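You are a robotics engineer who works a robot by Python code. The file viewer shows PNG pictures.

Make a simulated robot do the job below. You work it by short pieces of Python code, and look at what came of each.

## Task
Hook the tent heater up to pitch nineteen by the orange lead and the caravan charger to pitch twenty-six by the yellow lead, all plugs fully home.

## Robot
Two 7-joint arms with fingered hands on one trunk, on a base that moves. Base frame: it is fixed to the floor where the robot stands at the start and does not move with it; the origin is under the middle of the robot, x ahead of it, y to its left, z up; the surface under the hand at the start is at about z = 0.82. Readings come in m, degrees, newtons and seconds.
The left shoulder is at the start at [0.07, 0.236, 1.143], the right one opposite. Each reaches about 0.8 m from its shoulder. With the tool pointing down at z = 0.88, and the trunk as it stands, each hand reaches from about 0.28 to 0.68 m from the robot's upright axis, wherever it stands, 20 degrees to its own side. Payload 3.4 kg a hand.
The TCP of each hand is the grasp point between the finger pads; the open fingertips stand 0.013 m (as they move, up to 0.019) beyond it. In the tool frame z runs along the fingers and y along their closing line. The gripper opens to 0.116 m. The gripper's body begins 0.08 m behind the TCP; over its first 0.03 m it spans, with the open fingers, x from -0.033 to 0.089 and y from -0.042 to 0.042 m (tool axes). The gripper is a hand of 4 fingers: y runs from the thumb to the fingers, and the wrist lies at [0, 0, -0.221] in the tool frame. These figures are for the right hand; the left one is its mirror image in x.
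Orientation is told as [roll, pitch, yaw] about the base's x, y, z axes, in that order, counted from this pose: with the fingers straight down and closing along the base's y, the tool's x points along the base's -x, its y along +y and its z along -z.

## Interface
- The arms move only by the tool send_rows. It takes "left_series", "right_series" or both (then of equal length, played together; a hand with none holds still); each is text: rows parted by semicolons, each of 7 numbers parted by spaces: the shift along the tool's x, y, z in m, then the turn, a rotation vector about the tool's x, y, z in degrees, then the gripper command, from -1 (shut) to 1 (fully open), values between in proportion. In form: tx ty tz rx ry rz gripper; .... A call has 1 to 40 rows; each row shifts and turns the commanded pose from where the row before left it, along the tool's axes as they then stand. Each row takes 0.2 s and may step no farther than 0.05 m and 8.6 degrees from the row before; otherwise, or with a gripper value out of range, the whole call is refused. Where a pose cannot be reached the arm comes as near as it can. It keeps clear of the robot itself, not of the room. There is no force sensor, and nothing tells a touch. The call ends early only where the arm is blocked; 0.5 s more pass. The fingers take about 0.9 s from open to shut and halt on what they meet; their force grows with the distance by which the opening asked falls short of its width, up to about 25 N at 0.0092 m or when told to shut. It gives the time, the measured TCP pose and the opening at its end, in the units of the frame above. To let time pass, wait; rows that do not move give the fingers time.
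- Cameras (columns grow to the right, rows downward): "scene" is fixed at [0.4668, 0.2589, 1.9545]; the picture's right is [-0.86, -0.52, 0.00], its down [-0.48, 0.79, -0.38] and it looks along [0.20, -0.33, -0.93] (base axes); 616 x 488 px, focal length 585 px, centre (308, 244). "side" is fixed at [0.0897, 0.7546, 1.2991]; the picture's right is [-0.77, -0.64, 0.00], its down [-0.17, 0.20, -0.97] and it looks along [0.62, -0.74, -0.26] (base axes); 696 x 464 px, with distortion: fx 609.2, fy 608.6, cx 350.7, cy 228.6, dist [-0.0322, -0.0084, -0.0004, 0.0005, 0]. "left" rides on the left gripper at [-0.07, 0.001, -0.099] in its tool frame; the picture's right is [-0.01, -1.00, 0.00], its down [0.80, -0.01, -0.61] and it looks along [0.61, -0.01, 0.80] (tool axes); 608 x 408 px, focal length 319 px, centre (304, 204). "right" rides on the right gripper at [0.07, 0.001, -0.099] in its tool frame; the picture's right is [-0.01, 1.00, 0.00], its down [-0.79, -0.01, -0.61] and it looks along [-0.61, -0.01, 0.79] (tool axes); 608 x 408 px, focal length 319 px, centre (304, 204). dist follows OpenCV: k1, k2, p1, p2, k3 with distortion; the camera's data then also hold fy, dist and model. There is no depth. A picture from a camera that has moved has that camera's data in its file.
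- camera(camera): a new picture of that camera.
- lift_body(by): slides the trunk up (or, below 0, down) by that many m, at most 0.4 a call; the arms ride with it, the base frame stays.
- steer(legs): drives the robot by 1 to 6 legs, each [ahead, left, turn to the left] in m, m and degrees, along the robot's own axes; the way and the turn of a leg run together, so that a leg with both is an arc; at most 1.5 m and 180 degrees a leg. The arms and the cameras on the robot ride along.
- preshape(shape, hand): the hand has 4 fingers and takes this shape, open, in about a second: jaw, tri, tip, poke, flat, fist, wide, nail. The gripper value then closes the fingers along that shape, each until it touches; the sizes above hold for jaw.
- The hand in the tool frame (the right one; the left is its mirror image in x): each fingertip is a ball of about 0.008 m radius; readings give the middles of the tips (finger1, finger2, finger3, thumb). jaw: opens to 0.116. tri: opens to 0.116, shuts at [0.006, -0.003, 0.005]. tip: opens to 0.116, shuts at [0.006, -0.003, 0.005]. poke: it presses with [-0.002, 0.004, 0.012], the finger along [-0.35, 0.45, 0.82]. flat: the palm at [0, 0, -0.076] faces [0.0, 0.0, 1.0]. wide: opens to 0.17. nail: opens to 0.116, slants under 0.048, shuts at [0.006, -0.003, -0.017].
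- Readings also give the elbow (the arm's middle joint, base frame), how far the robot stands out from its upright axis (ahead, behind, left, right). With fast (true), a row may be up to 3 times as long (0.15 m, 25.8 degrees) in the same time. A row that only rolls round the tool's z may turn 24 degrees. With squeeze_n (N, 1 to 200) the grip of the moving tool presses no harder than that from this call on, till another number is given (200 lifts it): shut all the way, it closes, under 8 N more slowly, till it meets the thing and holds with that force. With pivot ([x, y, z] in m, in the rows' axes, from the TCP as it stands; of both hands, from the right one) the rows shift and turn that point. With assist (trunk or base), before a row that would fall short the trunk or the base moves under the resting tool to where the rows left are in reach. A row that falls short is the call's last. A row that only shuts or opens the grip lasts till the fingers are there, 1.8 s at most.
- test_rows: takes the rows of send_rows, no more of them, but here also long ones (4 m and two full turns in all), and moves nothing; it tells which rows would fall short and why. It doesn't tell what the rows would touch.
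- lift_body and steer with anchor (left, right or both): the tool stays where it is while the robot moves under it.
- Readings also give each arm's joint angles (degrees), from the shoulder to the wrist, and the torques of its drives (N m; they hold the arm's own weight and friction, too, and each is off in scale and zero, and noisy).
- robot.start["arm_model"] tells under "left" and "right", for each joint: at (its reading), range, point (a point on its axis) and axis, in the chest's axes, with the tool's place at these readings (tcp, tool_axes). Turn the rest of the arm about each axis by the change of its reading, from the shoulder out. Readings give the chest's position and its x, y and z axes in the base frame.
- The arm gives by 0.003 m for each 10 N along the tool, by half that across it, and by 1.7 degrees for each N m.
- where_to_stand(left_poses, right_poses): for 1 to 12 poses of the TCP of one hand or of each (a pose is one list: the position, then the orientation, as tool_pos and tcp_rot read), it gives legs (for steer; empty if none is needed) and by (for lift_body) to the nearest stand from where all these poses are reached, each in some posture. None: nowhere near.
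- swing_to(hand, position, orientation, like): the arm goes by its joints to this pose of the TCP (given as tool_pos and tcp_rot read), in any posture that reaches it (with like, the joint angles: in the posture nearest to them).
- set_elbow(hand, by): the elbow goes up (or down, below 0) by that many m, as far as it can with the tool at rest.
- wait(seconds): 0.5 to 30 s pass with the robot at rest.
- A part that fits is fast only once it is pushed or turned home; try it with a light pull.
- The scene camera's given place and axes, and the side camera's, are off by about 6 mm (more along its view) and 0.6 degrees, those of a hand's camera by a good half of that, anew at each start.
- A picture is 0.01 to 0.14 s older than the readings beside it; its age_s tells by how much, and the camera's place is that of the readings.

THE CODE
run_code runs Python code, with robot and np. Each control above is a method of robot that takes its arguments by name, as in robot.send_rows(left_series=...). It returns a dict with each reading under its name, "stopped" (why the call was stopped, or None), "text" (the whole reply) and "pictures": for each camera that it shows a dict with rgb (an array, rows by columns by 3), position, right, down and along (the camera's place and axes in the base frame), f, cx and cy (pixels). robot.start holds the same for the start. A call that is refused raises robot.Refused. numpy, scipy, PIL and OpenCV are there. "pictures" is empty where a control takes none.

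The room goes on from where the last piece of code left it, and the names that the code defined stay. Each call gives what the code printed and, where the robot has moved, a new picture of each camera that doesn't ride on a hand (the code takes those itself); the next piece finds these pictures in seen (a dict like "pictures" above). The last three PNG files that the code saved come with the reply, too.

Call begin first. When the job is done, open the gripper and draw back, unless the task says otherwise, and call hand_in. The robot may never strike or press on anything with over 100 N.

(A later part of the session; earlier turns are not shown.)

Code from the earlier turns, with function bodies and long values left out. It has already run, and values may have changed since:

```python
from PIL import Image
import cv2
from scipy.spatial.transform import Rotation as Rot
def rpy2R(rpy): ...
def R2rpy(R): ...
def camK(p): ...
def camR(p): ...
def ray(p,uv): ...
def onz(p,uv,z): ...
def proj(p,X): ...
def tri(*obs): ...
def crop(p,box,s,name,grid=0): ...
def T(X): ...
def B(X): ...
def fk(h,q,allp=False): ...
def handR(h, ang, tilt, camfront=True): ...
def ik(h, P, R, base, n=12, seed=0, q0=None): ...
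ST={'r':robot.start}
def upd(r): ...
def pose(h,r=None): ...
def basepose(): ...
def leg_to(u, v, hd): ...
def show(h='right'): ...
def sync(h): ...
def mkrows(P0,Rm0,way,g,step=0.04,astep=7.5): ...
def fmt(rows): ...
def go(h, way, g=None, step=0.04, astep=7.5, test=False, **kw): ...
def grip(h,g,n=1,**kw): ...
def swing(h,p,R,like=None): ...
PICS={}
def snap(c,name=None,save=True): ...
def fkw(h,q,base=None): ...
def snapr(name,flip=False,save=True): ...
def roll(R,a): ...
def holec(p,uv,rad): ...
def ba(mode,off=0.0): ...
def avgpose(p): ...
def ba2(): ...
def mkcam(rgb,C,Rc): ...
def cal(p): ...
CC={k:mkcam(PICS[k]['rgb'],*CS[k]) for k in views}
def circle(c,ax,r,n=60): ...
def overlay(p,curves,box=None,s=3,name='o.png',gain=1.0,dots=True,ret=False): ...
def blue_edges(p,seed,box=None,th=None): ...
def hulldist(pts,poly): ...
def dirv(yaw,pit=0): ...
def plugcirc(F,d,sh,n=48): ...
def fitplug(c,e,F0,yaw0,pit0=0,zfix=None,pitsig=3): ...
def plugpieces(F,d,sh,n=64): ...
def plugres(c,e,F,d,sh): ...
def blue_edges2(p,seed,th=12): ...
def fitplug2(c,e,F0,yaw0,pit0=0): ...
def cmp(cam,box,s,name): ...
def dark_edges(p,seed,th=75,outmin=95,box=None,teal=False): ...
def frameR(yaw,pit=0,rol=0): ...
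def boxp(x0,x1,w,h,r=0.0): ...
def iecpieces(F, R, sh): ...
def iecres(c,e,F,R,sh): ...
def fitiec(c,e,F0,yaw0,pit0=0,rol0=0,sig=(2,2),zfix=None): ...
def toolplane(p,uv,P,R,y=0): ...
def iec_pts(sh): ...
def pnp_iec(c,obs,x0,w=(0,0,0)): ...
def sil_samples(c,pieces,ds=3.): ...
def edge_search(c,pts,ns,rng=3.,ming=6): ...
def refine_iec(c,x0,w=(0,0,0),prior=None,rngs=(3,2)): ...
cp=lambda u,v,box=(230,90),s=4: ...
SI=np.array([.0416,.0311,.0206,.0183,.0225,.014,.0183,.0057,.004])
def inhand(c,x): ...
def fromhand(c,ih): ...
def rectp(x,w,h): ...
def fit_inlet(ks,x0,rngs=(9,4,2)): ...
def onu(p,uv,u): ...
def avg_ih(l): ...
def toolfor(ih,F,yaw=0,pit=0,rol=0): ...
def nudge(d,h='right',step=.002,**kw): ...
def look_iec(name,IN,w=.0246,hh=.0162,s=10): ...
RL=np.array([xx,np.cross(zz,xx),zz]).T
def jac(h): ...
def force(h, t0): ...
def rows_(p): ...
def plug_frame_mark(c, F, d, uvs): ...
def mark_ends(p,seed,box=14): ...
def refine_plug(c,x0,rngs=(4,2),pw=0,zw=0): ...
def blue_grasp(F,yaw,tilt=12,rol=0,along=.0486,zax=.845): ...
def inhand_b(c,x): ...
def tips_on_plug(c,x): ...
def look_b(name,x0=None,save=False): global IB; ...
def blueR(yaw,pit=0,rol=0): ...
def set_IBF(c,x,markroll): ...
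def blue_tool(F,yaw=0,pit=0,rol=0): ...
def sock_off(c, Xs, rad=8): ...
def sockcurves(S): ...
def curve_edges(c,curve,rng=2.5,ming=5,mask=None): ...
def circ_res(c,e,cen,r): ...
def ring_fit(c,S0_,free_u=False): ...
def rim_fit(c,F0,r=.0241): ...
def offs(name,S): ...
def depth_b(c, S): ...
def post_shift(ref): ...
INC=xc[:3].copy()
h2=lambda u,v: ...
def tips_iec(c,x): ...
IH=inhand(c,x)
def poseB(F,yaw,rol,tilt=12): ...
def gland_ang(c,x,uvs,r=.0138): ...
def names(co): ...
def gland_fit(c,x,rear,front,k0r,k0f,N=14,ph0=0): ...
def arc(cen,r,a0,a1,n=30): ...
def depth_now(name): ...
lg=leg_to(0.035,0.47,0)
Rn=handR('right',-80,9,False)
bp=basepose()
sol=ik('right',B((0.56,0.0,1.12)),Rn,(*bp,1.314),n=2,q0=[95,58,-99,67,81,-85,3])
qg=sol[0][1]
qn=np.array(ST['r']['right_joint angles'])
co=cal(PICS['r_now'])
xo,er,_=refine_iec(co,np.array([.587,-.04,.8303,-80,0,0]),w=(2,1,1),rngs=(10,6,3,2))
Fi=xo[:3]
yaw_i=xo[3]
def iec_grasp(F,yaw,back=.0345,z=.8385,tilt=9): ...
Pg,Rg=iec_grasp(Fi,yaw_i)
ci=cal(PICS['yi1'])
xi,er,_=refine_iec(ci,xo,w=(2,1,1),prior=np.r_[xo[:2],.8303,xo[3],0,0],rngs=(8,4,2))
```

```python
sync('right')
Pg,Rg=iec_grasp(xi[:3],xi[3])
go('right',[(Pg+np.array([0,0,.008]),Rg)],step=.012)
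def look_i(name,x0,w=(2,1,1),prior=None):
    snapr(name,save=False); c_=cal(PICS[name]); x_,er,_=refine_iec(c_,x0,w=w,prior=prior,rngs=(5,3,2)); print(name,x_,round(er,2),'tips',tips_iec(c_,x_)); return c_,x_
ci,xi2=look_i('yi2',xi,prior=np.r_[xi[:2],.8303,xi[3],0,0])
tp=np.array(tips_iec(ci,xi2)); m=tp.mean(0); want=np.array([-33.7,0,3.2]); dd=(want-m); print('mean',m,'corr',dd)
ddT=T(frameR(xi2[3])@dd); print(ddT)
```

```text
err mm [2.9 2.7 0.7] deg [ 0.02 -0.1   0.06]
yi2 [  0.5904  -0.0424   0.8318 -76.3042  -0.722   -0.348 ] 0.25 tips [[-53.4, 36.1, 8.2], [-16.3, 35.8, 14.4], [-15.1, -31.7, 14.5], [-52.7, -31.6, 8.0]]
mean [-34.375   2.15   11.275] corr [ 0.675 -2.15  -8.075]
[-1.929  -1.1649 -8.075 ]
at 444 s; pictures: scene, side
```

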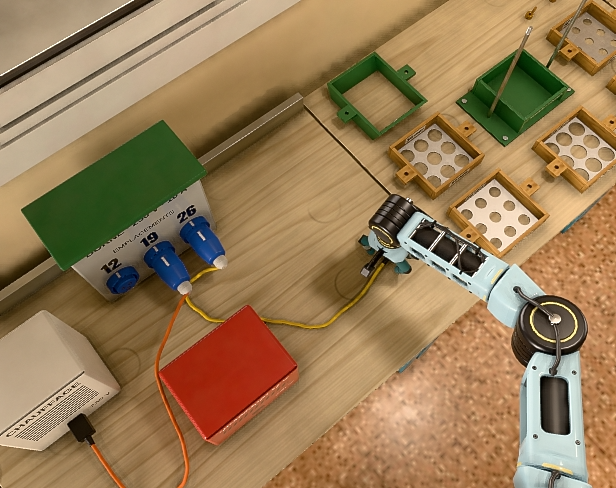

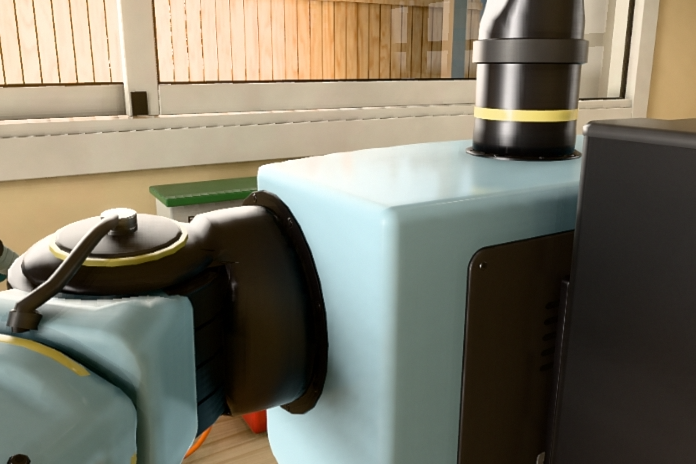

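```python
nudge(ddT,step=.004)
ci,xi3=look_i('yi3',xi2,prior=np.r_[xi2[:2],.8310,xi2[3],0,0])
tp=np.array(tips_iec(ci,xi3)); dd=want-tp.mean(0); print('corr',dd)
if abs(dd[2])>0.7 or abs(dd[1])>1.0:
    nudge(T(frameR(xi3[3])@dd)*0.8); ci,xi3=look_i('yi3',xi3,prior=np.r_[xi2[:2],.8310,xi2[3],0,0])
grip('right',-1,1,squeeze_n=6)
ci,xi4=look_i('yi4',xi3,w=(0,0,0))
grip('right',-1,3,squeeze_n=22)
ci,xi5=look_i('yi5',xi4,w=(0,0,0))
overlay(ci,iecpieces(B(xi5[:3]),frameR(*xi5[3:6]),SI),box=(200,60,410,300),s=4,name='o.png',gain=1.5)
```

```text
err mm [ 1.3  2.1 -0.1] deg [ 0.02 -0.1   0.06]
yi3 [  0.5889  -0.0425   0.8308 -76.2252  -0.8151  -0.4897] 0.25 tips [[-52.0, 34.7, 0.3], [-15.0, 34.3, 6.6], [-13.9, -33.2, 6.5], [-51.4, -33.0, -0.0]]
corr [-0.625 -0.7   -0.15 ]
opening 0.0162 [[0.0191, 0.0108, 0.0048], [-0.0186, 0.0223, 0.0041], [-0.0193, -0.0204, 0.0039], [0.0189, -0.012, 0.0045]]
yi4 [  0.5909  -0.0436   0.8301 -73.9051  -0.6502  -0.447 ] 0.45 tips [[-52.9, 11.5, 0.1], [-15.4, 21.4, 7.2], [-16.5, -21.3, 7.0], [-53.7, -11.2, 0.2]]
opening 0.0161 [[0.0189, 0.0098, 0.0024], [-0.0186, 0.0218, 0.0038], [-0.0199, -0.0204, 0.0037], [0.0192, -0.0117, 0.0031]]
yi5 [  0.5911  -0.0439   0.83   -73.8177  -0.3825   0.4416] 0.43 tips [[-53.5, 10.5, 2.7], [-15.8, 20.9, 7.4], [-16.4, -21.4, 7.9], [-54.6, -11.0, 2.1]]
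at 449 s; pictures: scene, side, o.png
```

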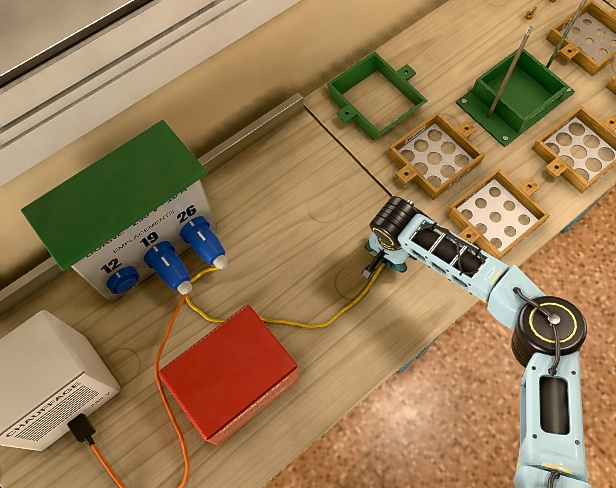

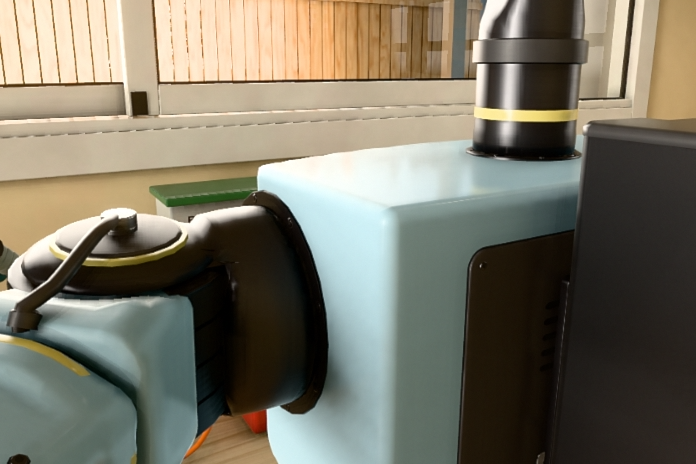

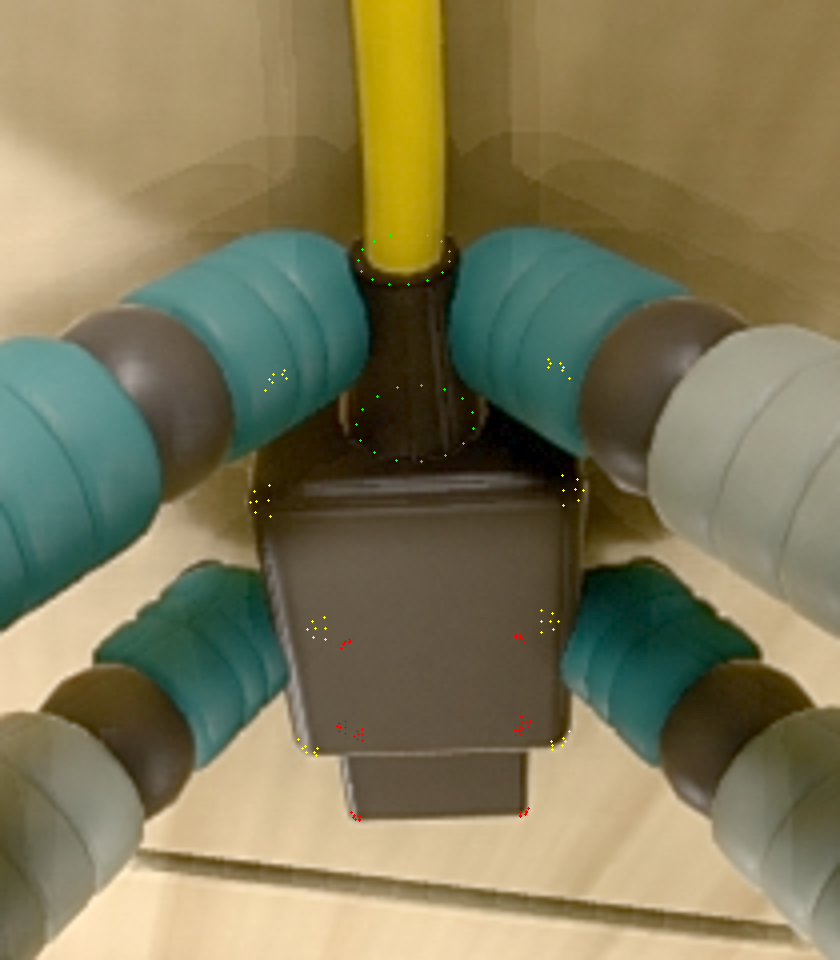

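```python
IH=inhand(ci,xi5)
def look_h(name):
    global IH
    snapr(name,save=False); c_=cal(PICS[name]); x_,er,_=refine_iec(c_,fromhand(c_,IH),rngs=(5,3,2)); IH=inhand(c_,x_)
    a=Rot.from_matrix(np.diag([-1,1,-1.])@IH[1]).as_euler('ZYX',degrees=True)
    print(name,x_,round(er,2),'tips',tips_iec(c_,x_),'ih',(IH[0]*1000).round(1),a.round(1),'t',ST['r']['time']); return c_,x_
nudge([0,0,20],step=.006); ci,xx=look_h('yi6')
for k in range(3):
    upd(robot.wait(seconds=1.5)); ci,xx=look_h('yi6_%d'%k)
overlay(ci,iecpieces(B(xx[:3]),frameR(*xx[3:6]),SI),box=(200,60,410,300),s=4,name='o.png',gain=1.5)
```

```text
err mm [3.2 1.  0.7] deg [ 0.02 -0.1   0.06]
yi6 [  0.5922  -0.0425   0.8514 -74.0814  -0.3312   0.2877] 0.38 tips [[-52.3, 10.4, 1.7], [-14.6, 20.9, 6.5], [-15.0, -21.3, 6.9], [-53.3, -11.1, 1.1]] ih [-32.7   1.5  12.7] [2.3 9.4 0.5] t 450.1
yi6_0 [  0.5922  -0.0426   0.8511 -74.0862  -0.3288   0.2288] 0.4 tips [[-52.3, 10.4, 1.8], [-14.6, 20.9, 6.5], [-15.0, -21.3, 6.9], [-53.3, -11.1, 1.1]] ih [-32.8   1.5  12.8] [2.3 9.4 0.5] t 451.6
yi6_1 [  0.5922  -0.0426   0.8512 -74.226   -0.3552   0.3144] 0.37 tips [[-52.3, 10.3, 1.7], [-14.7, 21.0, 6.5], [-15.0, -21.3, 6.9], [-53.3, -11.1, 1.1]] ih [-32.8   1.4  12.8] [2.2 9.4 0.5] t 453.1
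yi6_2 [  0.5922  -0.0426   0.8511 -74.1897  -0.3004   0.4432] 0.36 tips [[-52.3, 10.3, 1.8], [-14.7, 21.0, 6.4], [-15.0, -21.3, 7.0], [-53.3, -11.1, 1.1]] ih [-32.8   1.4  12.8] [2.2 9.4 0.7] t 454.6
at 455 s; pictures: scene, side, o.png
```

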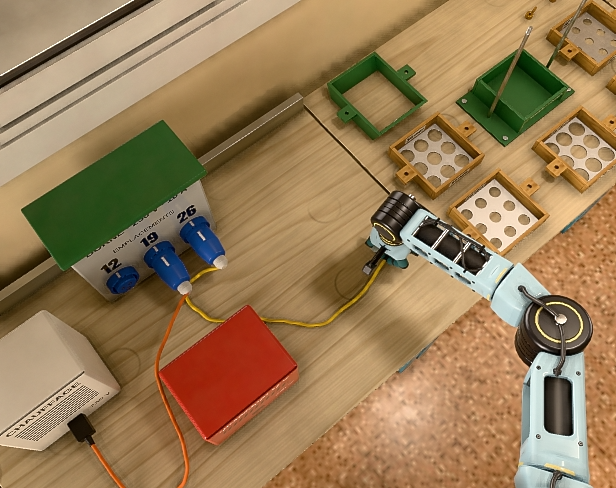

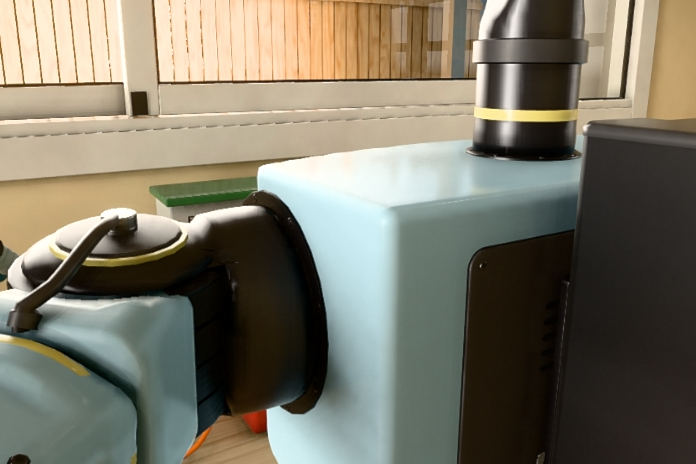

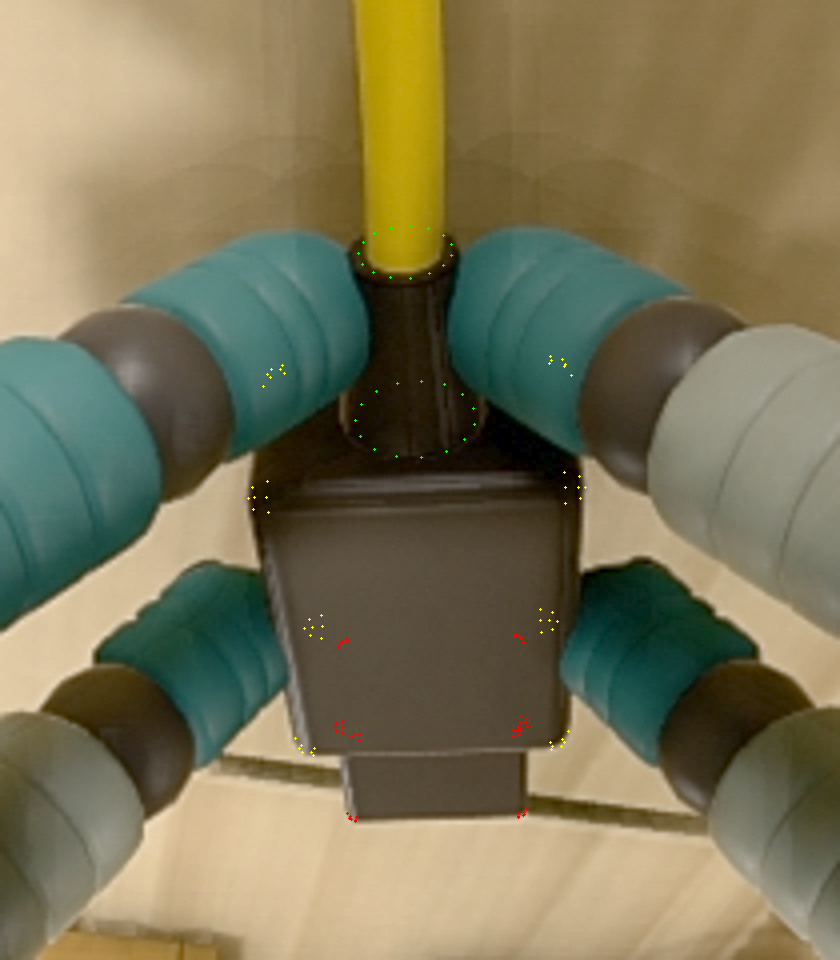

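```python
go('right',[toolfor(IH,(0.575,0.01,0.93),-70)],step=.015,astep=4)
upd(robot.lift_body(by=0.17)); sync('right'); sync('left')
way=[toolfor(IH,(0.57,0.05,1.11),-40),toolfor(IH,(0.57,0.09,1.11),-10),toolfor(IH,(0.56,0.13,1.11),25)]
print(go('right',way,test=True))
go('right',way,step=.015,astep=4); show()
ci,xx=look_h('yi7'); snapr('yi7')
```

```text
err mm [ 2.7  2.7 -0.8] deg [ 0.07  0.02 -0.19]
every row is in reach
right fingertips at the last pose, as now bent (base frame): [[0.517, -0.064, 1.111], [0.554, -0.05, 1.117], [0.556, -0.092, 1.117], [0.518, -0.085, 1.112]]
err mm [-0.4 -0.8  1.1] deg [0.06 0.11 0.33]
right T [0.5284 0.1145 1.1184] z [ 0.15   0.06  -0.987] x [-0.907 -0.389 -0.162] open 0.0157 q [82.3, 75.0, -83.6, 104.4, 86.4, -80.1, -82.6] elbow [ 0.215 -0.029  1.337] base [0.042 0.464 0.8  ] chest z 1.35 t 464.6
yi7 [ 0.5614  0.1302  1.1091 26.0521  3.0086 -0.8033] 0.55 tips [[-54.0, 11.1, 6.2], [-16.0, 21.2, 9.0], [-16.9, -21.0, 8.9], [-55.3, -10.3, 5.3]] ih [-34.6   1.4  14.5] [ 3.   6.3 -0.1] t 464.6
at 465 s; pictures: scene, side, yi7.png
```

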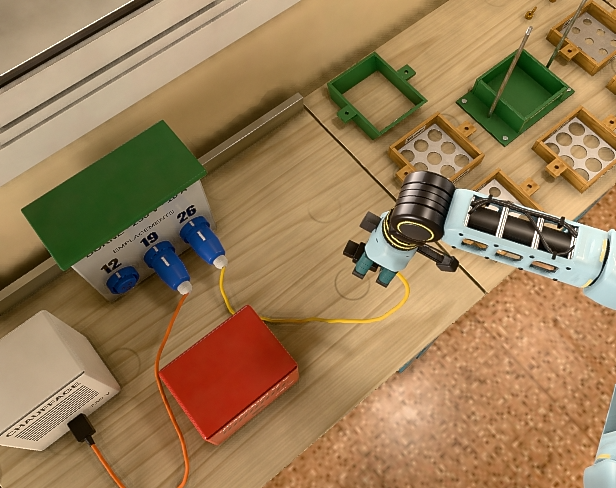

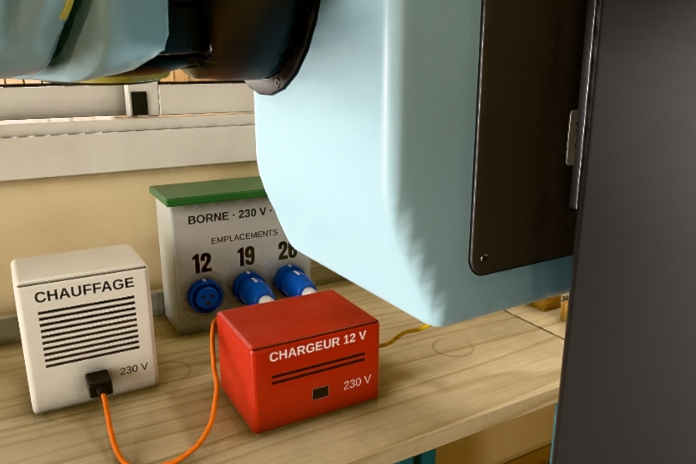

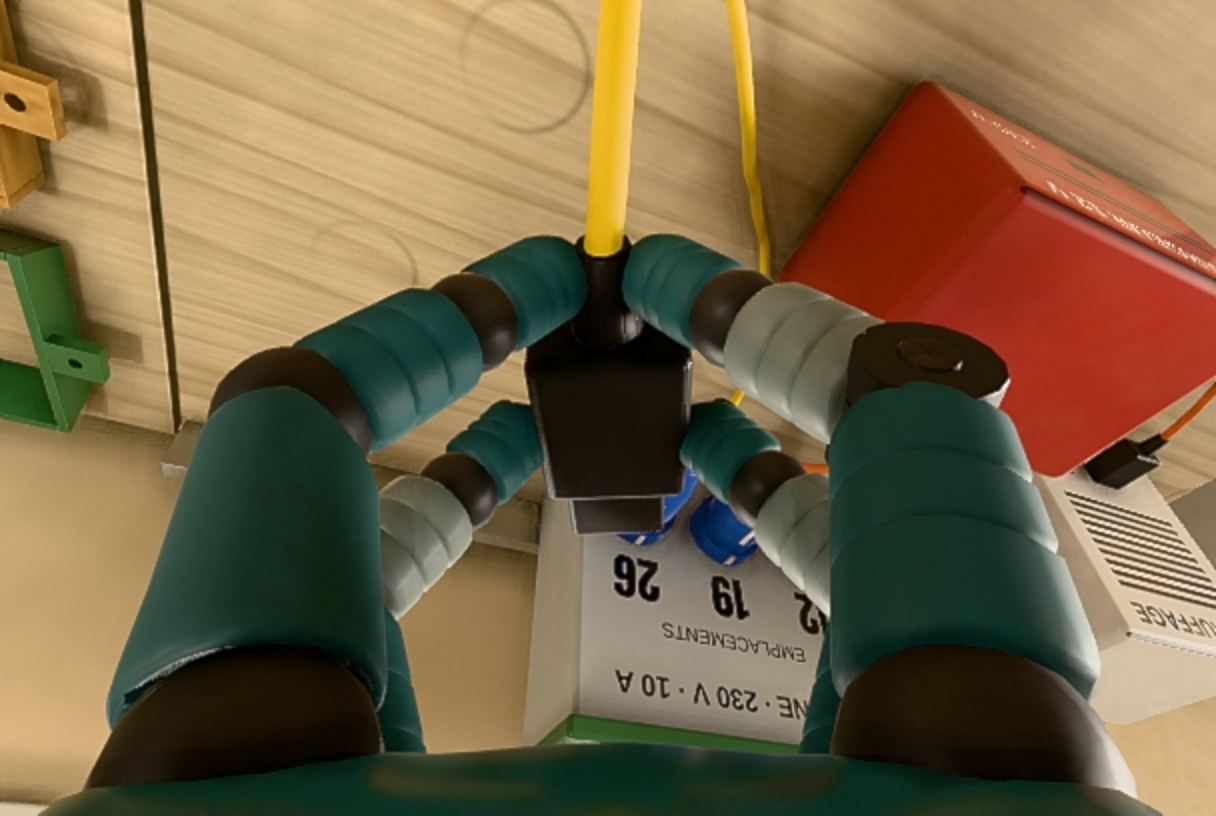

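```python
IHs=inhand(cal(PICS['yi6_2']),refine_iec(cal(PICS['yi6_2']),np.array([0.5922,-0.0426,0.8511,-74.19,-0.3,0.44]))[0])
way=[toolfor(IHs,(0.51,0.20,1.06),30),toolfor(IHs,(0.47,0.27,1.02),30)]
print(go('right',way,test=True))
go('right',way,step=.015,astep=4); show()
IH=IHs; ci,xx=look_h('yi8'); snapr('yi8')
```

```text
every row is in reach
right fingertips at the last pose, as now bent (base frame): [[0.48, 0.094, 1.021], [0.515, 0.111, 1.027], [0.521, 0.069, 1.027], [0.483, 0.073, 1.022]]
err mm [0.4 1.5 0.8] deg [ 0.31 -0.09  0.27]
right T [0.4407 0.2541 1.028 ] z [ 0.148  0.081 -0.986] x [-0.87  -0.464 -0.168] open 0.0157 q [74.6, 67.7, -94.1, 126.9, 68.4, -71.0, -54.7] elbow [ 0.244 -0.013  1.311] base [0.042 0.464 0.8  ] chest z 1.3491 t 467.8
yi8 [ 0.4768  0.2747  1.0161 30.2086  6.4605 -1.5665] 0.6 tips [[-58.2, 10.1, 13.1], [-20.2, 20.7, 14.0], [-20.5, -21.5, 13.2], [-59.2, -11.4, 11.8]] ih [-38.8   1.5  18.5] [ 2.1  3.2 -1.3] t 467.8
at 468 s; pictures: scene, side, yi8.png
```

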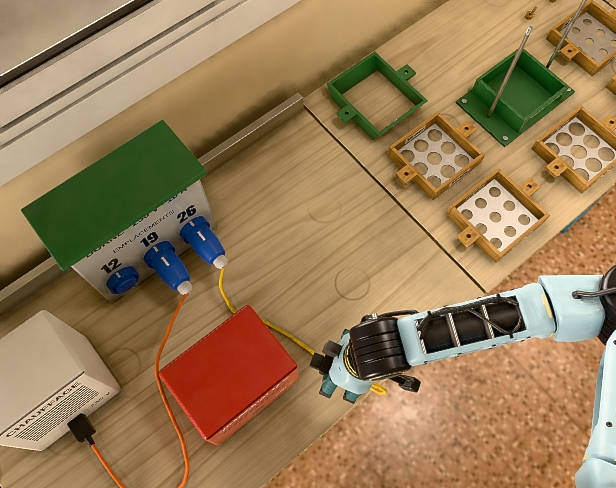

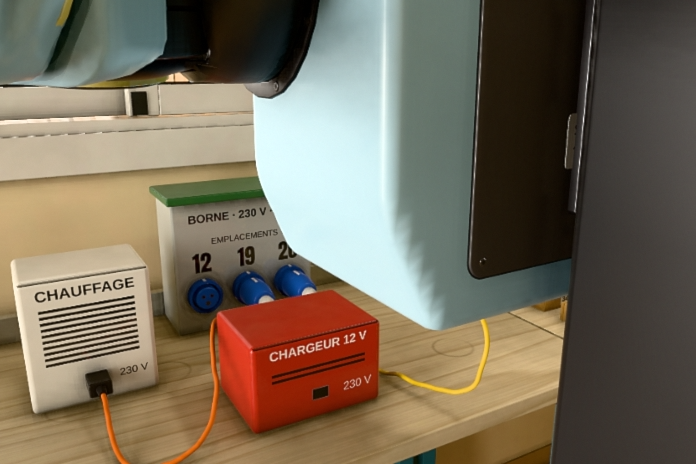

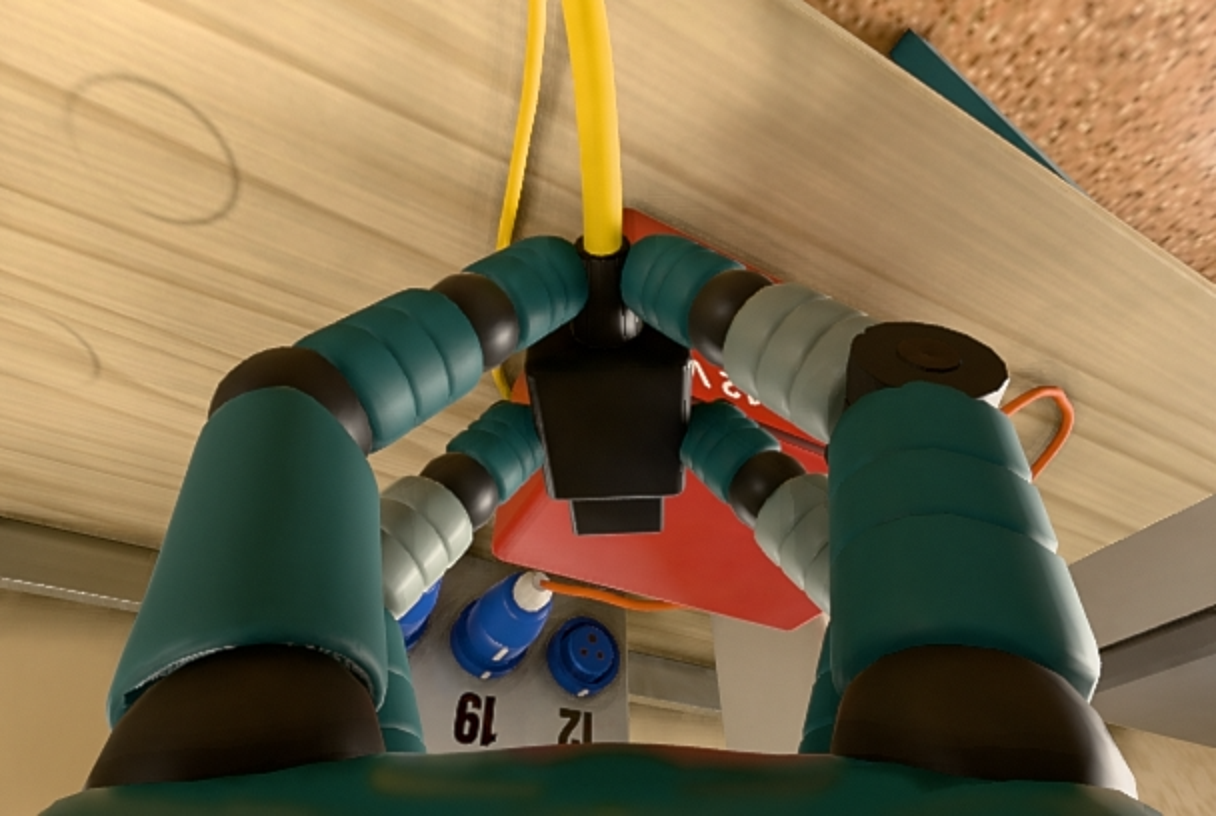

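```python
IH=IHs
go('right',[toolfor(IHs,(0.462,0.30,1.01),28)],step=.015,astep=4)
upd(robot.lift_body(by=-0.07)); sync('right'); sync('left')
go('right',[toolfor(IHs,(0.46,0.36,0.94),15)],step=.015,astep=4)
upd(robot.lift_body(by=-0.05)); sync('right'); sync('left')
way=[toolfor(IHs,(0.462,0.3957,0.875),0)]
print(go('right',way,test=True))
go('right',way,step=.012,astep=4); show()
snapr('yi9')
```

```text
err mm [-1.5 -1.5  2.1] deg [ 0.09 -0.09  0.34]
err mm [-1.3  1.4 -0.3] deg [ 0.09 -0.21 -0.26]
every row is in reach
right fingertips at the last pose, as now bent (base frame): [[0.524, 0.241, 0.874], [0.563, 0.238, 0.88], [0.547, 0.199, 0.88], [0.516, 0.223, 0.875]]
err mm [-1.3  0.8 -1.5] deg [-0.24  0.49 -0.01]
right T [0.4262 0.3964 0.8807] z [ 0.156 -0.013 -0.988] x [-0.987  0.036 -0.156] open 0.0158 q [68.1, 34.6, -93.5, 117.5, 57.3, -84.4, -1.4] elbow [0.34  0.102 1.143] base [0.042 0.464 0.8  ] chest z 1.2333 t 474.3
at 475 s; pictures: scene, side, yi9.png
```

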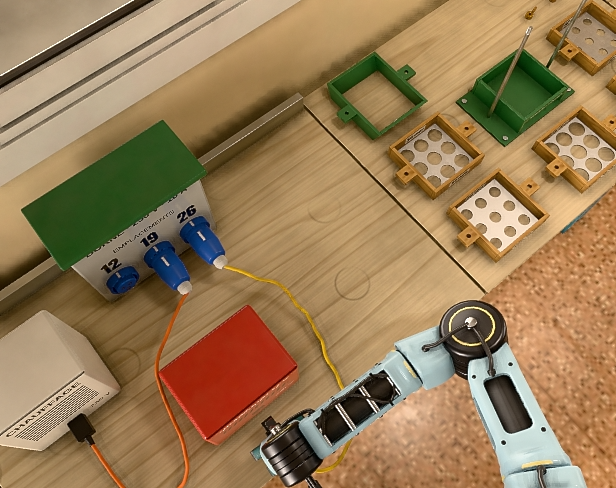

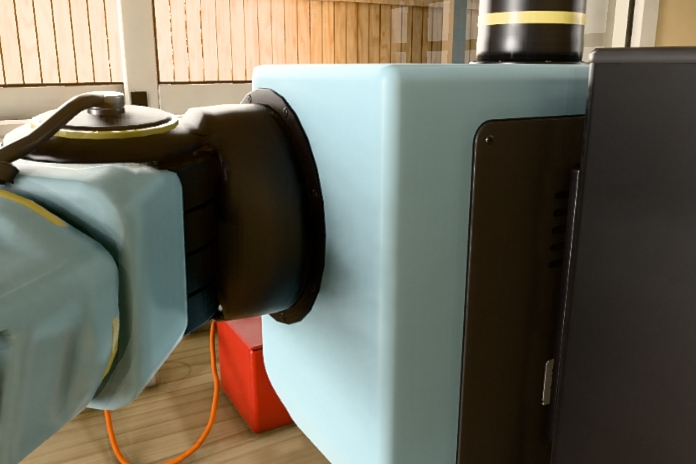

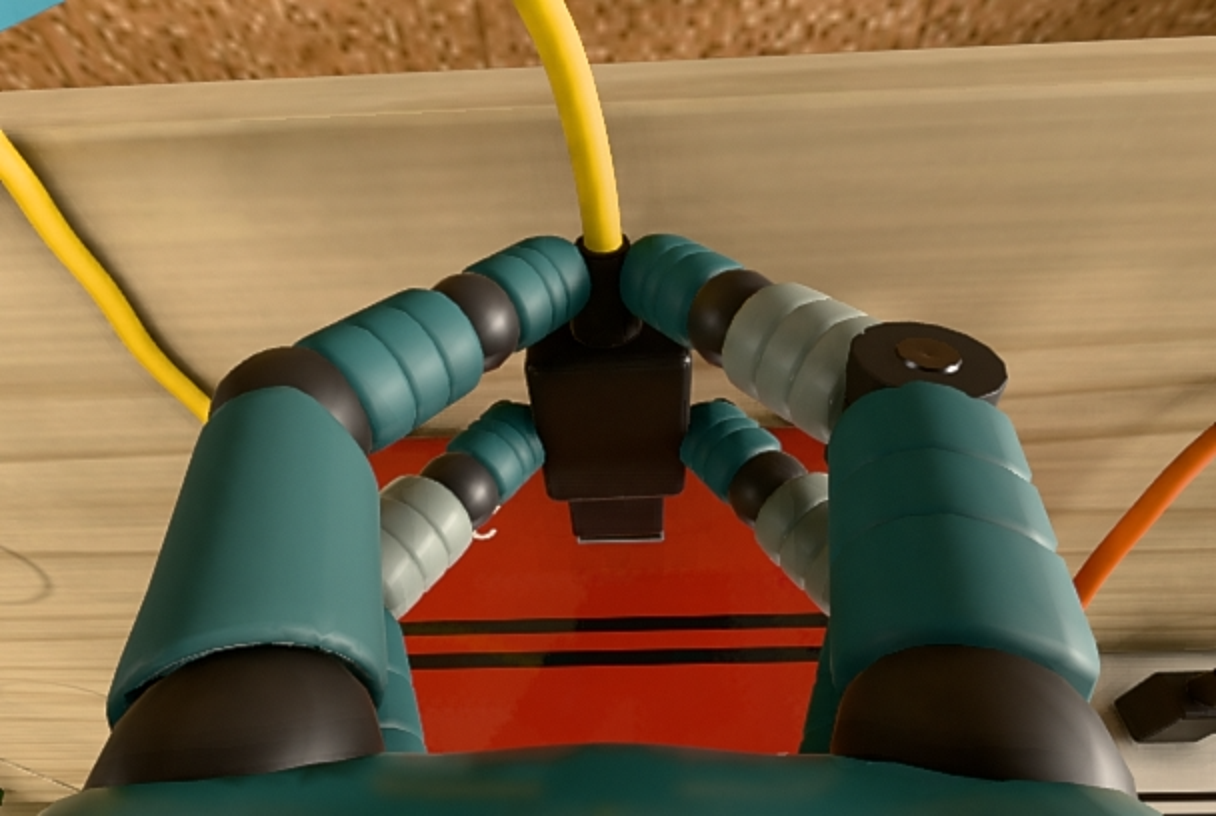

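```python
from scipy.spatial import cKDTree
def boxpts(lo,hi,s=.008):
    g=np.meshgrid(*[np.linspace(a,b,max(2,int((b-a)/s)+1)) for a,b in zip(lo,hi)]); return np.c_[g[0].ravel(),g[1].ravel(),g[2].ravel()]
def handcloud(h,p_,R_):
    Q=np.vstack([boxpts((-.033,-.06,-.08),(.033,.06,-.03)),boxpts((-.03,-.03,-.03),(.03,.03,.013)),boxpts((-.035,-.045,-.13),(.035,.045,-.08)),boxpts((-.06,-.02,-.125),(-.03,.02,-.08)),boxpts((.03,-.015,-.125),(.09,.015,-.08)),boxpts((-.04,-.04,-.19),(.04,.04,-.13)),boxpts((-.05,-.05,-.27),(.05,.05,-.19))])
    if h=='left': Q=Q*[-1,1,1]
    return T(B(p_)+Q@R_.T)
Pr,Rr=toolfor(IHs,(0.51,0.3957,0.859),0); tr=cKDTree(handcloud('right',Pr,Rr))
bp=basepose()
for p_ in [(0.60,0.41,0.961),(0.615,0.425,0.961)]:
  for da in (0,-15,-30):
    R_=Rot.from_euler('z',da,degrees=True).as_matrix()@RL
    print(p_,da,T(R_[:,2]).round(2),'gap',tr.query(handcloud('left',p_,R_))[0].min().round(3),ik('left',B(p_),R_,(*bp,1.22),n=1,q0=[81,29,-85,96,-115,45,23]))
```

```text
(0.6, 0.41, 0.961) 0 [ 0.48 -0.58 -0.66] gap 0.006 [(37.0, array([  69.,   27.,  -84.,   94., -127.,   41.,   24.]), array([0.35, 0.8 , 1.13]))]
(0.6, 0.41, 0.961) -15 [ 0.31 -0.68 -0.66] gap 0.021 [(50.0, array([  68.,   27.,  -81.,   86., -100.,   40.,  -13.]), array([0.34, 0.8 , 1.13]))]
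(0.6, 0.41, 0.961) -30 [ 0.13 -0.74 -0.66] gap 0.043 [(45.0, array([ 67.,  22., -76.,  74., -80.,  49., -45.]), array([0.35, 0.78, 1.12]))]
(0.615, 0.425, 0.961) 0 [ 0.48 -0.58 -0.66] gap 0.022 [(42.0, array([  69.,   28.,  -84.,   92., -122.,   39.,   19.]), array([0.34, 0.81, 1.13]))]
(0.615, 0.425, 0.961) -15 [ 0.31 -0.68 -0.66] gap 0.042 [(50.0, array([ 68.,  27., -79.,  83., -96.,  40., -18.]), array([0.34, 0.8 , 1.13]))]
(0.615, 0.425, 0.961) -30 [ 0.13 -0.74 -0.66] gap 0.062 [(45.0, array([ 68.,  22., -75.,  69., -77.,  51., -49.]), array([0.35, 0.78, 1.13]))]
at 475 s; pictures: none, as the robot has not moved
```

```python
RL2=Rot.from_euler('z',-25,degrees=True).as_matrix()@RL
sync('left')
way=[((0.48,0.66,1.12),RL),((0.60,0.50,1.05),RL2),((0.61,0.42,0.985),RL2)]
print(go('left',way,test=True))
go('left',way,g=-1,step=.025,astep=5); show('left'); show('right')
snap('left','lc1')
```

```text
left hand would fall short: row 2 (row 2: joint 4 at its end (1 is at the shoulder); short by 0.035 m and 0.0 degrees; another posture of the arm reaches the last pose; with assist the robot looks for a place from which the rows are in reach)
left fingertips at the last pose, as now bent (base frame): [[0.739, 0.216, 0.94], [0.701, 0.219, 0.94], [0.694, 0.148, 1.022], [0.732, 0.144, 1.022]]
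err mm [-264.   333.   168.5] deg [-0.13  0.39 24.79]
left T [0.346  0.753  1.1535] z [ 0.473 -0.583 -0.66 ] x [-0.773 -0.635  0.007] open 0.0432 q [91.9, 130.7, -74.1, 143.9, -45.8, 62.6, -41.8] elbow [-0.055  0.922  1.237] base [0.042 0.464 0.8  ] chest z 1.2333 t 477.1
right T [0.4265 0.3964 0.8803] z [ 0.158 -0.008 -0.987] x [-0.987  0.036 -0.158] open 0.0157 q [68.0, 34.8, -93.5, 117.5, 57.3, -84.2, -1.5] elbow [0.34  0.1   1.142] base [0.042 0.464 0.8  ] chest z 1.2333 t 477.1
at 477 s; pictures: scene, side, lc1.png
```

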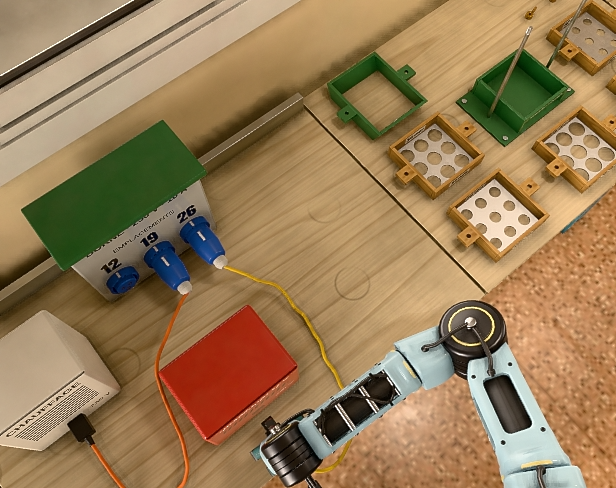

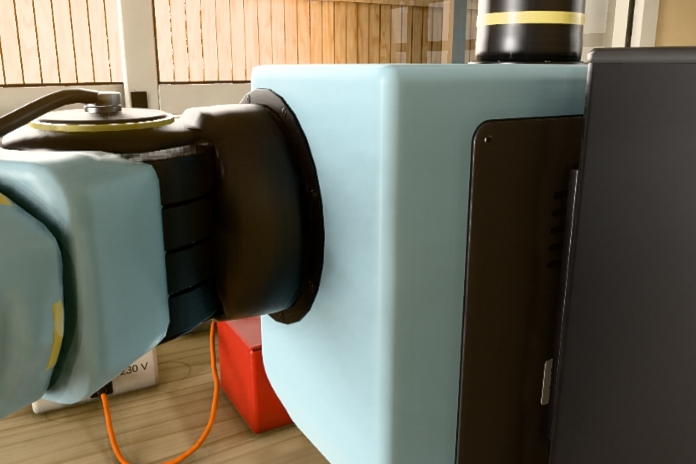

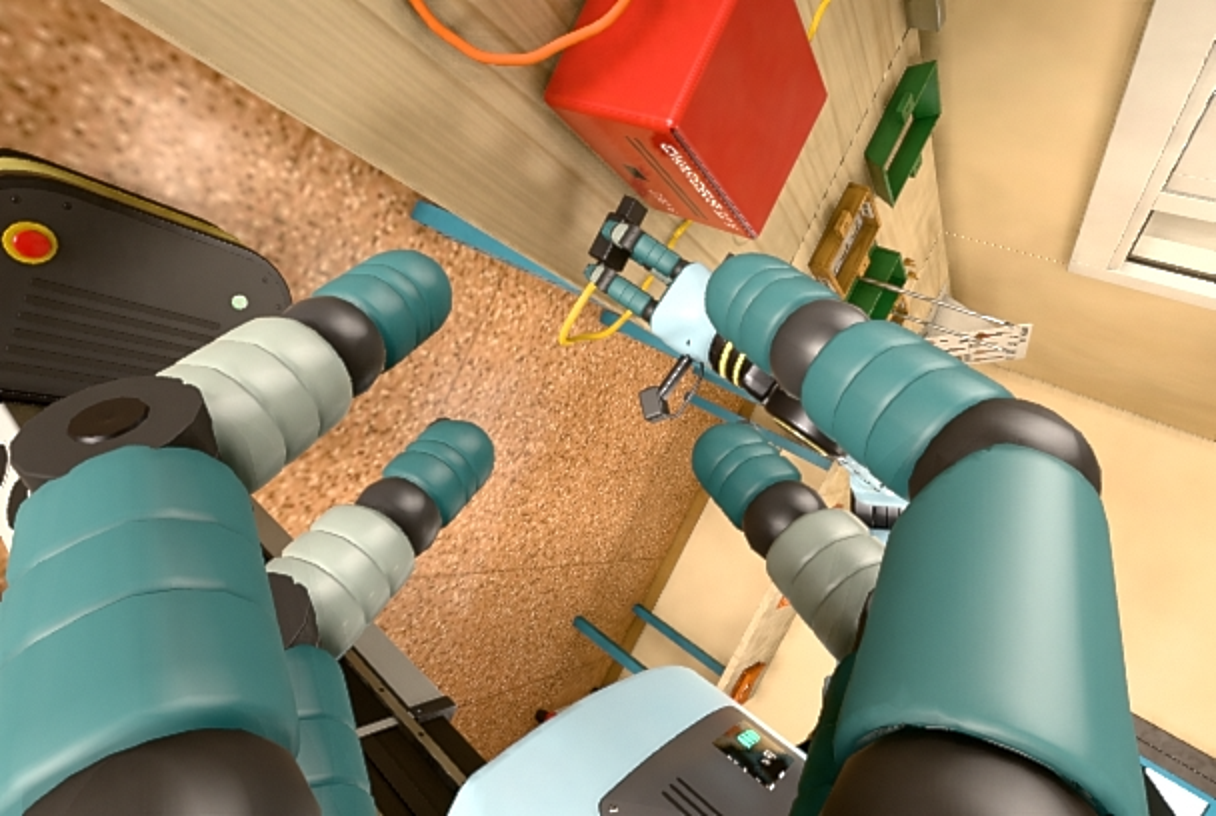

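```python
sync('left')
way=[((0.47,0.77,1.155),RL),((0.56,0.65,1.11),RL),((0.60,0.50,1.05),RL2),((0.61,0.42,0.985),RL2)]
t_=go('left',way,test=True,step=.025,astep=5); print(t_)
if t_.startswith('every'):
    go('left',way,g=-1,step=.025,astep=5); show('left'); show('right')
    snap('left','lc1')
```

```text
every row is in reach
left fingertips at the last pose, as now bent (base frame): [[0.741, 0.191, 0.97], [0.703, 0.193, 0.971], [0.701, 0.176, 0.991], [0.739, 0.176, 0.987]]
err mm [ 4.9 -0.2 -1.2] deg [-0.11 -0.13  0.49]
left T [0.6149 0.4198 0.9838] z [ 0.197 -0.727 -0.657] x [-0.965 -0.261 -0.002] open 0.0 q [72.8, 25.4, -82.5, 77.2, -78.1, 43.6, -37.3] elbow [0.356 0.794 1.159] base [0.042 0.464 0.8  ] chest z 1.23 t 484.5
right T [0.4269 0.395  0.8806] z [ 0.158 -0.006 -0.987] x [-0.987  0.036 -0.158] open 0.0157 q [69.0, 34.9, -94.0, 118.1, 57.8, -84.1, -0.9] elbow [0.338 0.095 1.144] base [0.042 0.464 0.8  ] chest z 1.23 t 484.5
at 485 s; pictures: scene, side, lc1.png
```

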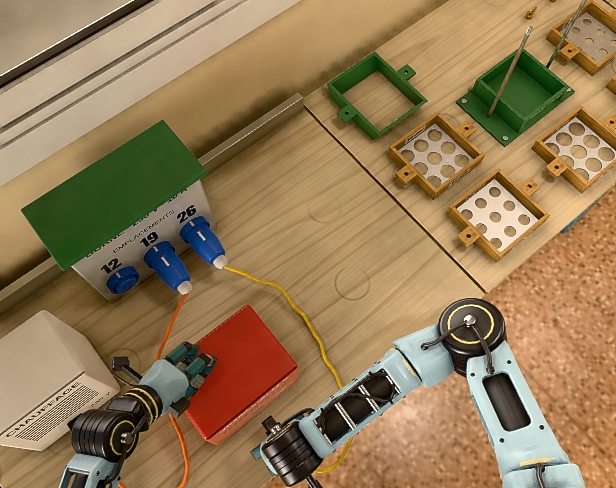

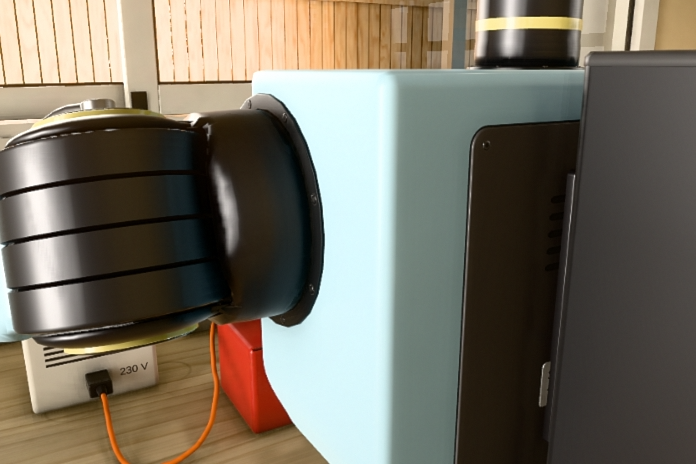

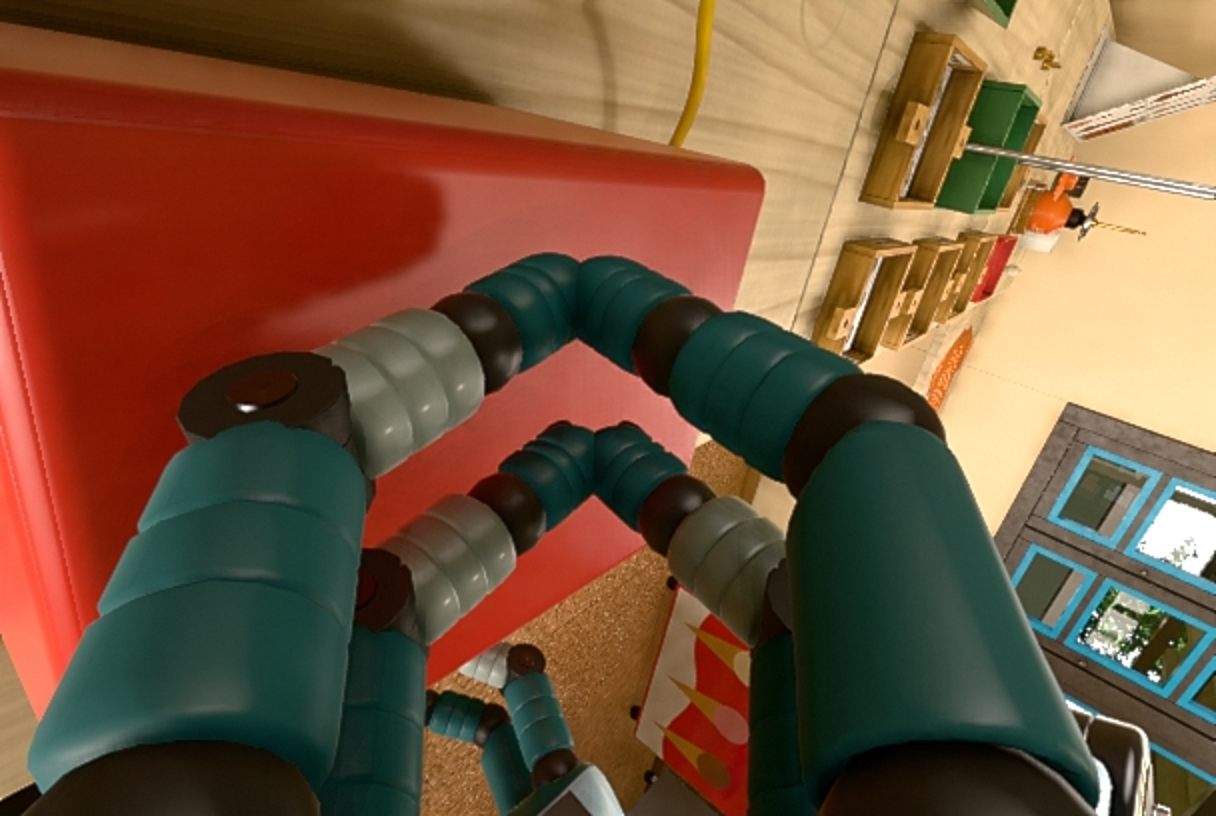

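```python
nudge([-14,0,-12],'left',step=.006)
tl0=np.array(ST['r']['left_joint torques'])
for k in range(12):
    nudge([0,0,-3],'left',step=.003); f=force('left',tl0); print(k,T(pose('left')[0]).round(4),f)
    if f[2]<-18: break
show('right')
IH=IHs; snapr('yi10',save=False); ci=cal(PICS['yi10']); xh=fromhand(ci,IH); print(xh)
overlay(ci,[rectp([*INC,0],.024,.0156)]+iecpieces(B(xh[:3]),frameR(*xh[3:6]),SI),box=(245,110,365,290),s=6,name='o.png',gain=1.9)
```

```text
err mm [3.5 2.2 0.5] deg [-0.11 -0.13  0.49]
err mm [4.6 1.  0.3] deg [-0.11 -0.13  0.49]
0 [0.6006 0.421  0.9703] [ 0.7 -1.7 -0.5]
err mm [2.3 2.4 0.2] deg [-0.11 -0.13  0.49]
1 [0.5983 0.4224 0.9672] [ 0.6 -0.9 -0. ]
err mm [4.2 2.1 0.9] deg [-0.25 -0.38  0.29]
2 [0.6002 0.4221 0.9649] [ 0.7 -0.6 -2.1]
err mm [3.5 2.9 3.4] deg [-0.03 -0.42  0.29]
3 [0.5995 0.4229 0.9644] [ 2.9 -0.7 -9.2]
err mm [3.3 2.2 5.9] deg [ 0.12 -0.59  0.39]
4 [0.5993 0.4222 0.9639] [  1.8  -1.5 -13.8]
err mm [3.3 2.4 8.5] deg [ 0.24 -0.66  0.39]
5 [0.5993 0.4224 0.9635] [  1.7  -3.  -20.2]
right T [0.4248 0.3963 0.8807] z [ 0.16  -0.008 -0.987] x [-0.986  0.036 -0.16 ] open 0.0157 q [68.9, 34.8, -94.0, 117.8, 57.9, -83.9, -1.1] elbow [0.339 0.102 1.143] base [0.042 0.464 0.8  ] chest z 1.2304 t 489.0
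[ 0.4593  0.396   0.8733  0.008  -0.2364  0.0568]
at 489 s; pictures: scene, side, o.png
```

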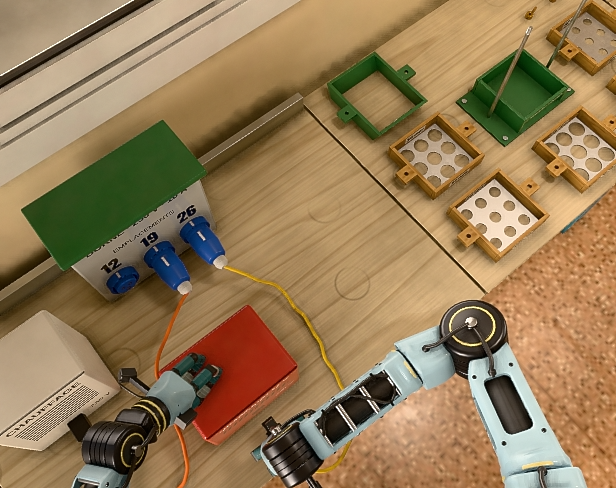

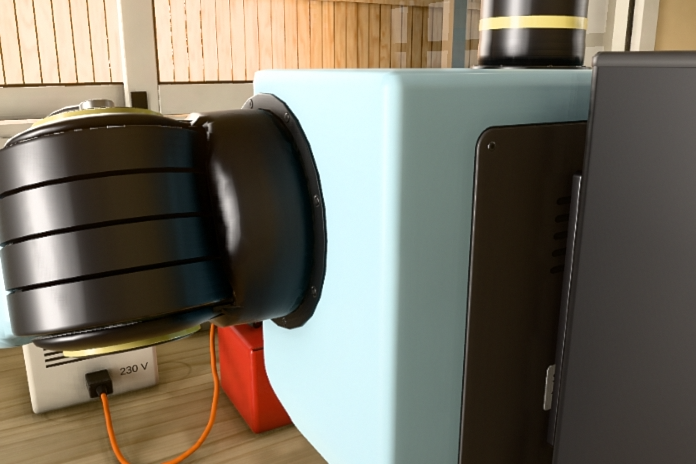

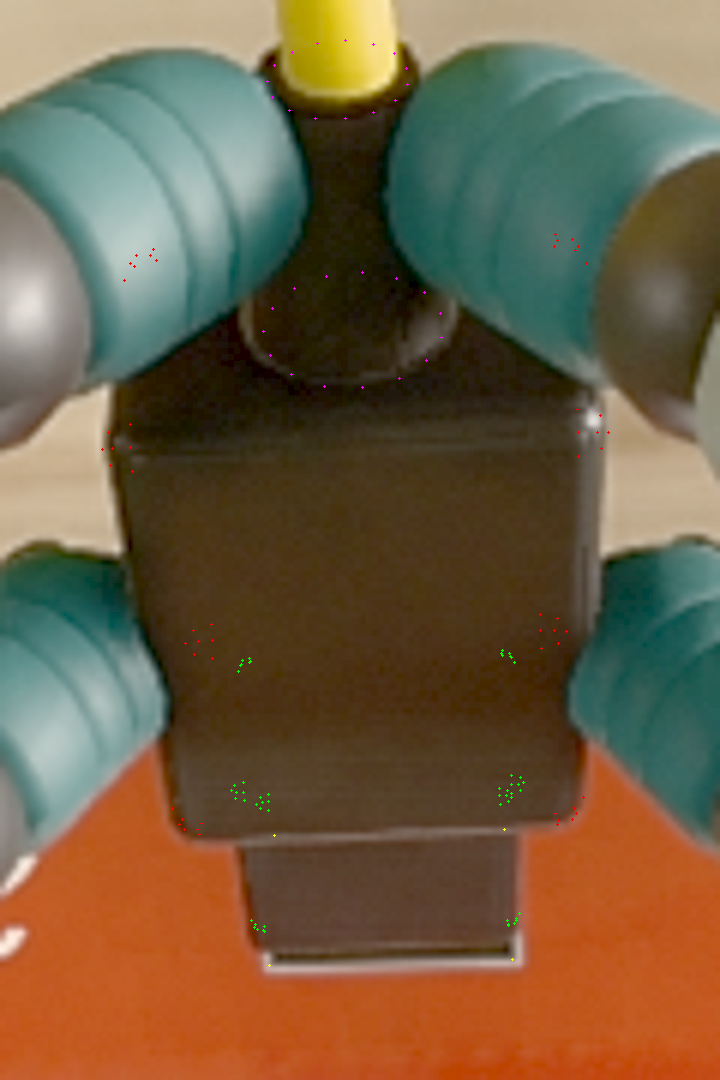

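```python
sync('right')
go('right',[toolfor(IHs,(0.474,0.3957,0.852),0)],step=.006); show()
res=[]
def fit_iec_prior(c_,ih,wz=1.0,wp=.7,wr=.3):
    x0_=fromhand(c_,ih); x_,er,e_=refine_iec(c_,x0_,w=(wz,wp,wr),prior=x0_,rngs=(3,2,1.5)); return x_,er,e_
for i in range(3):
    snapr('yi11_%d'%i,save=False); ci=cal(PICS['yi11_%d'%i]); x_,er,e_=fit_iec_prior(ci,IHs,3,1,.3); print(fromhand(ci,IHs),x_,round(er,2)); res.append(inhand(ci,x_))
    CC['yi11_%d'%i]=ci
a=overlay(ci,[rectp([*INC,0],.024,.0156)]+iecpieces(B(x_[:3]),frameR(*x_[3:6]),SI),box=(245,110,365,330),s=5,gain=1.9,ret=True)
for q_ in e_: cv2.circle(a,(int((q_[0]-245+.5)*5),int((q_[1]-110+.5)*5)),1,(0,255,255),-1)
Image.fromarray(a).save('o.png')
```

```text
err mm [ 2.3 -0.8  0.1] deg [ 0.13 -0.13 -0.04]
right T [0.4418 0.3948 0.8593] z [ 0.167 -0.006 -0.986] x [-0.985  0.038 -0.167] open 0.0158 q [67.4, 33.8, -95.0, 112.7, 55.9, -80.8, -3.7] elbow [0.339 0.105 1.133] base [0.042 0.464 0.8  ] chest z 1.2303 t 491.2
[ 0.4767  0.3946  0.8521 -0.0391  0.188   0.0709] [ 0.4775  0.3942  0.8524 -0.4865  1.7608 -0.876 ] 0.35
[ 0.4767  0.3946  0.8521 -0.0391  0.188   0.0709] [ 0.4775  0.3942  0.8523 -0.488   1.6665 -1.2661] 0.38
[ 0.4767  0.3946  0.8521 -0.0391  0.188   0.0709] [ 0.4774  0.3943  0.8523 -0.4588  1.7027 -0.8488] 0.31
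at 491 s; pictures: scene, side, o.png
```

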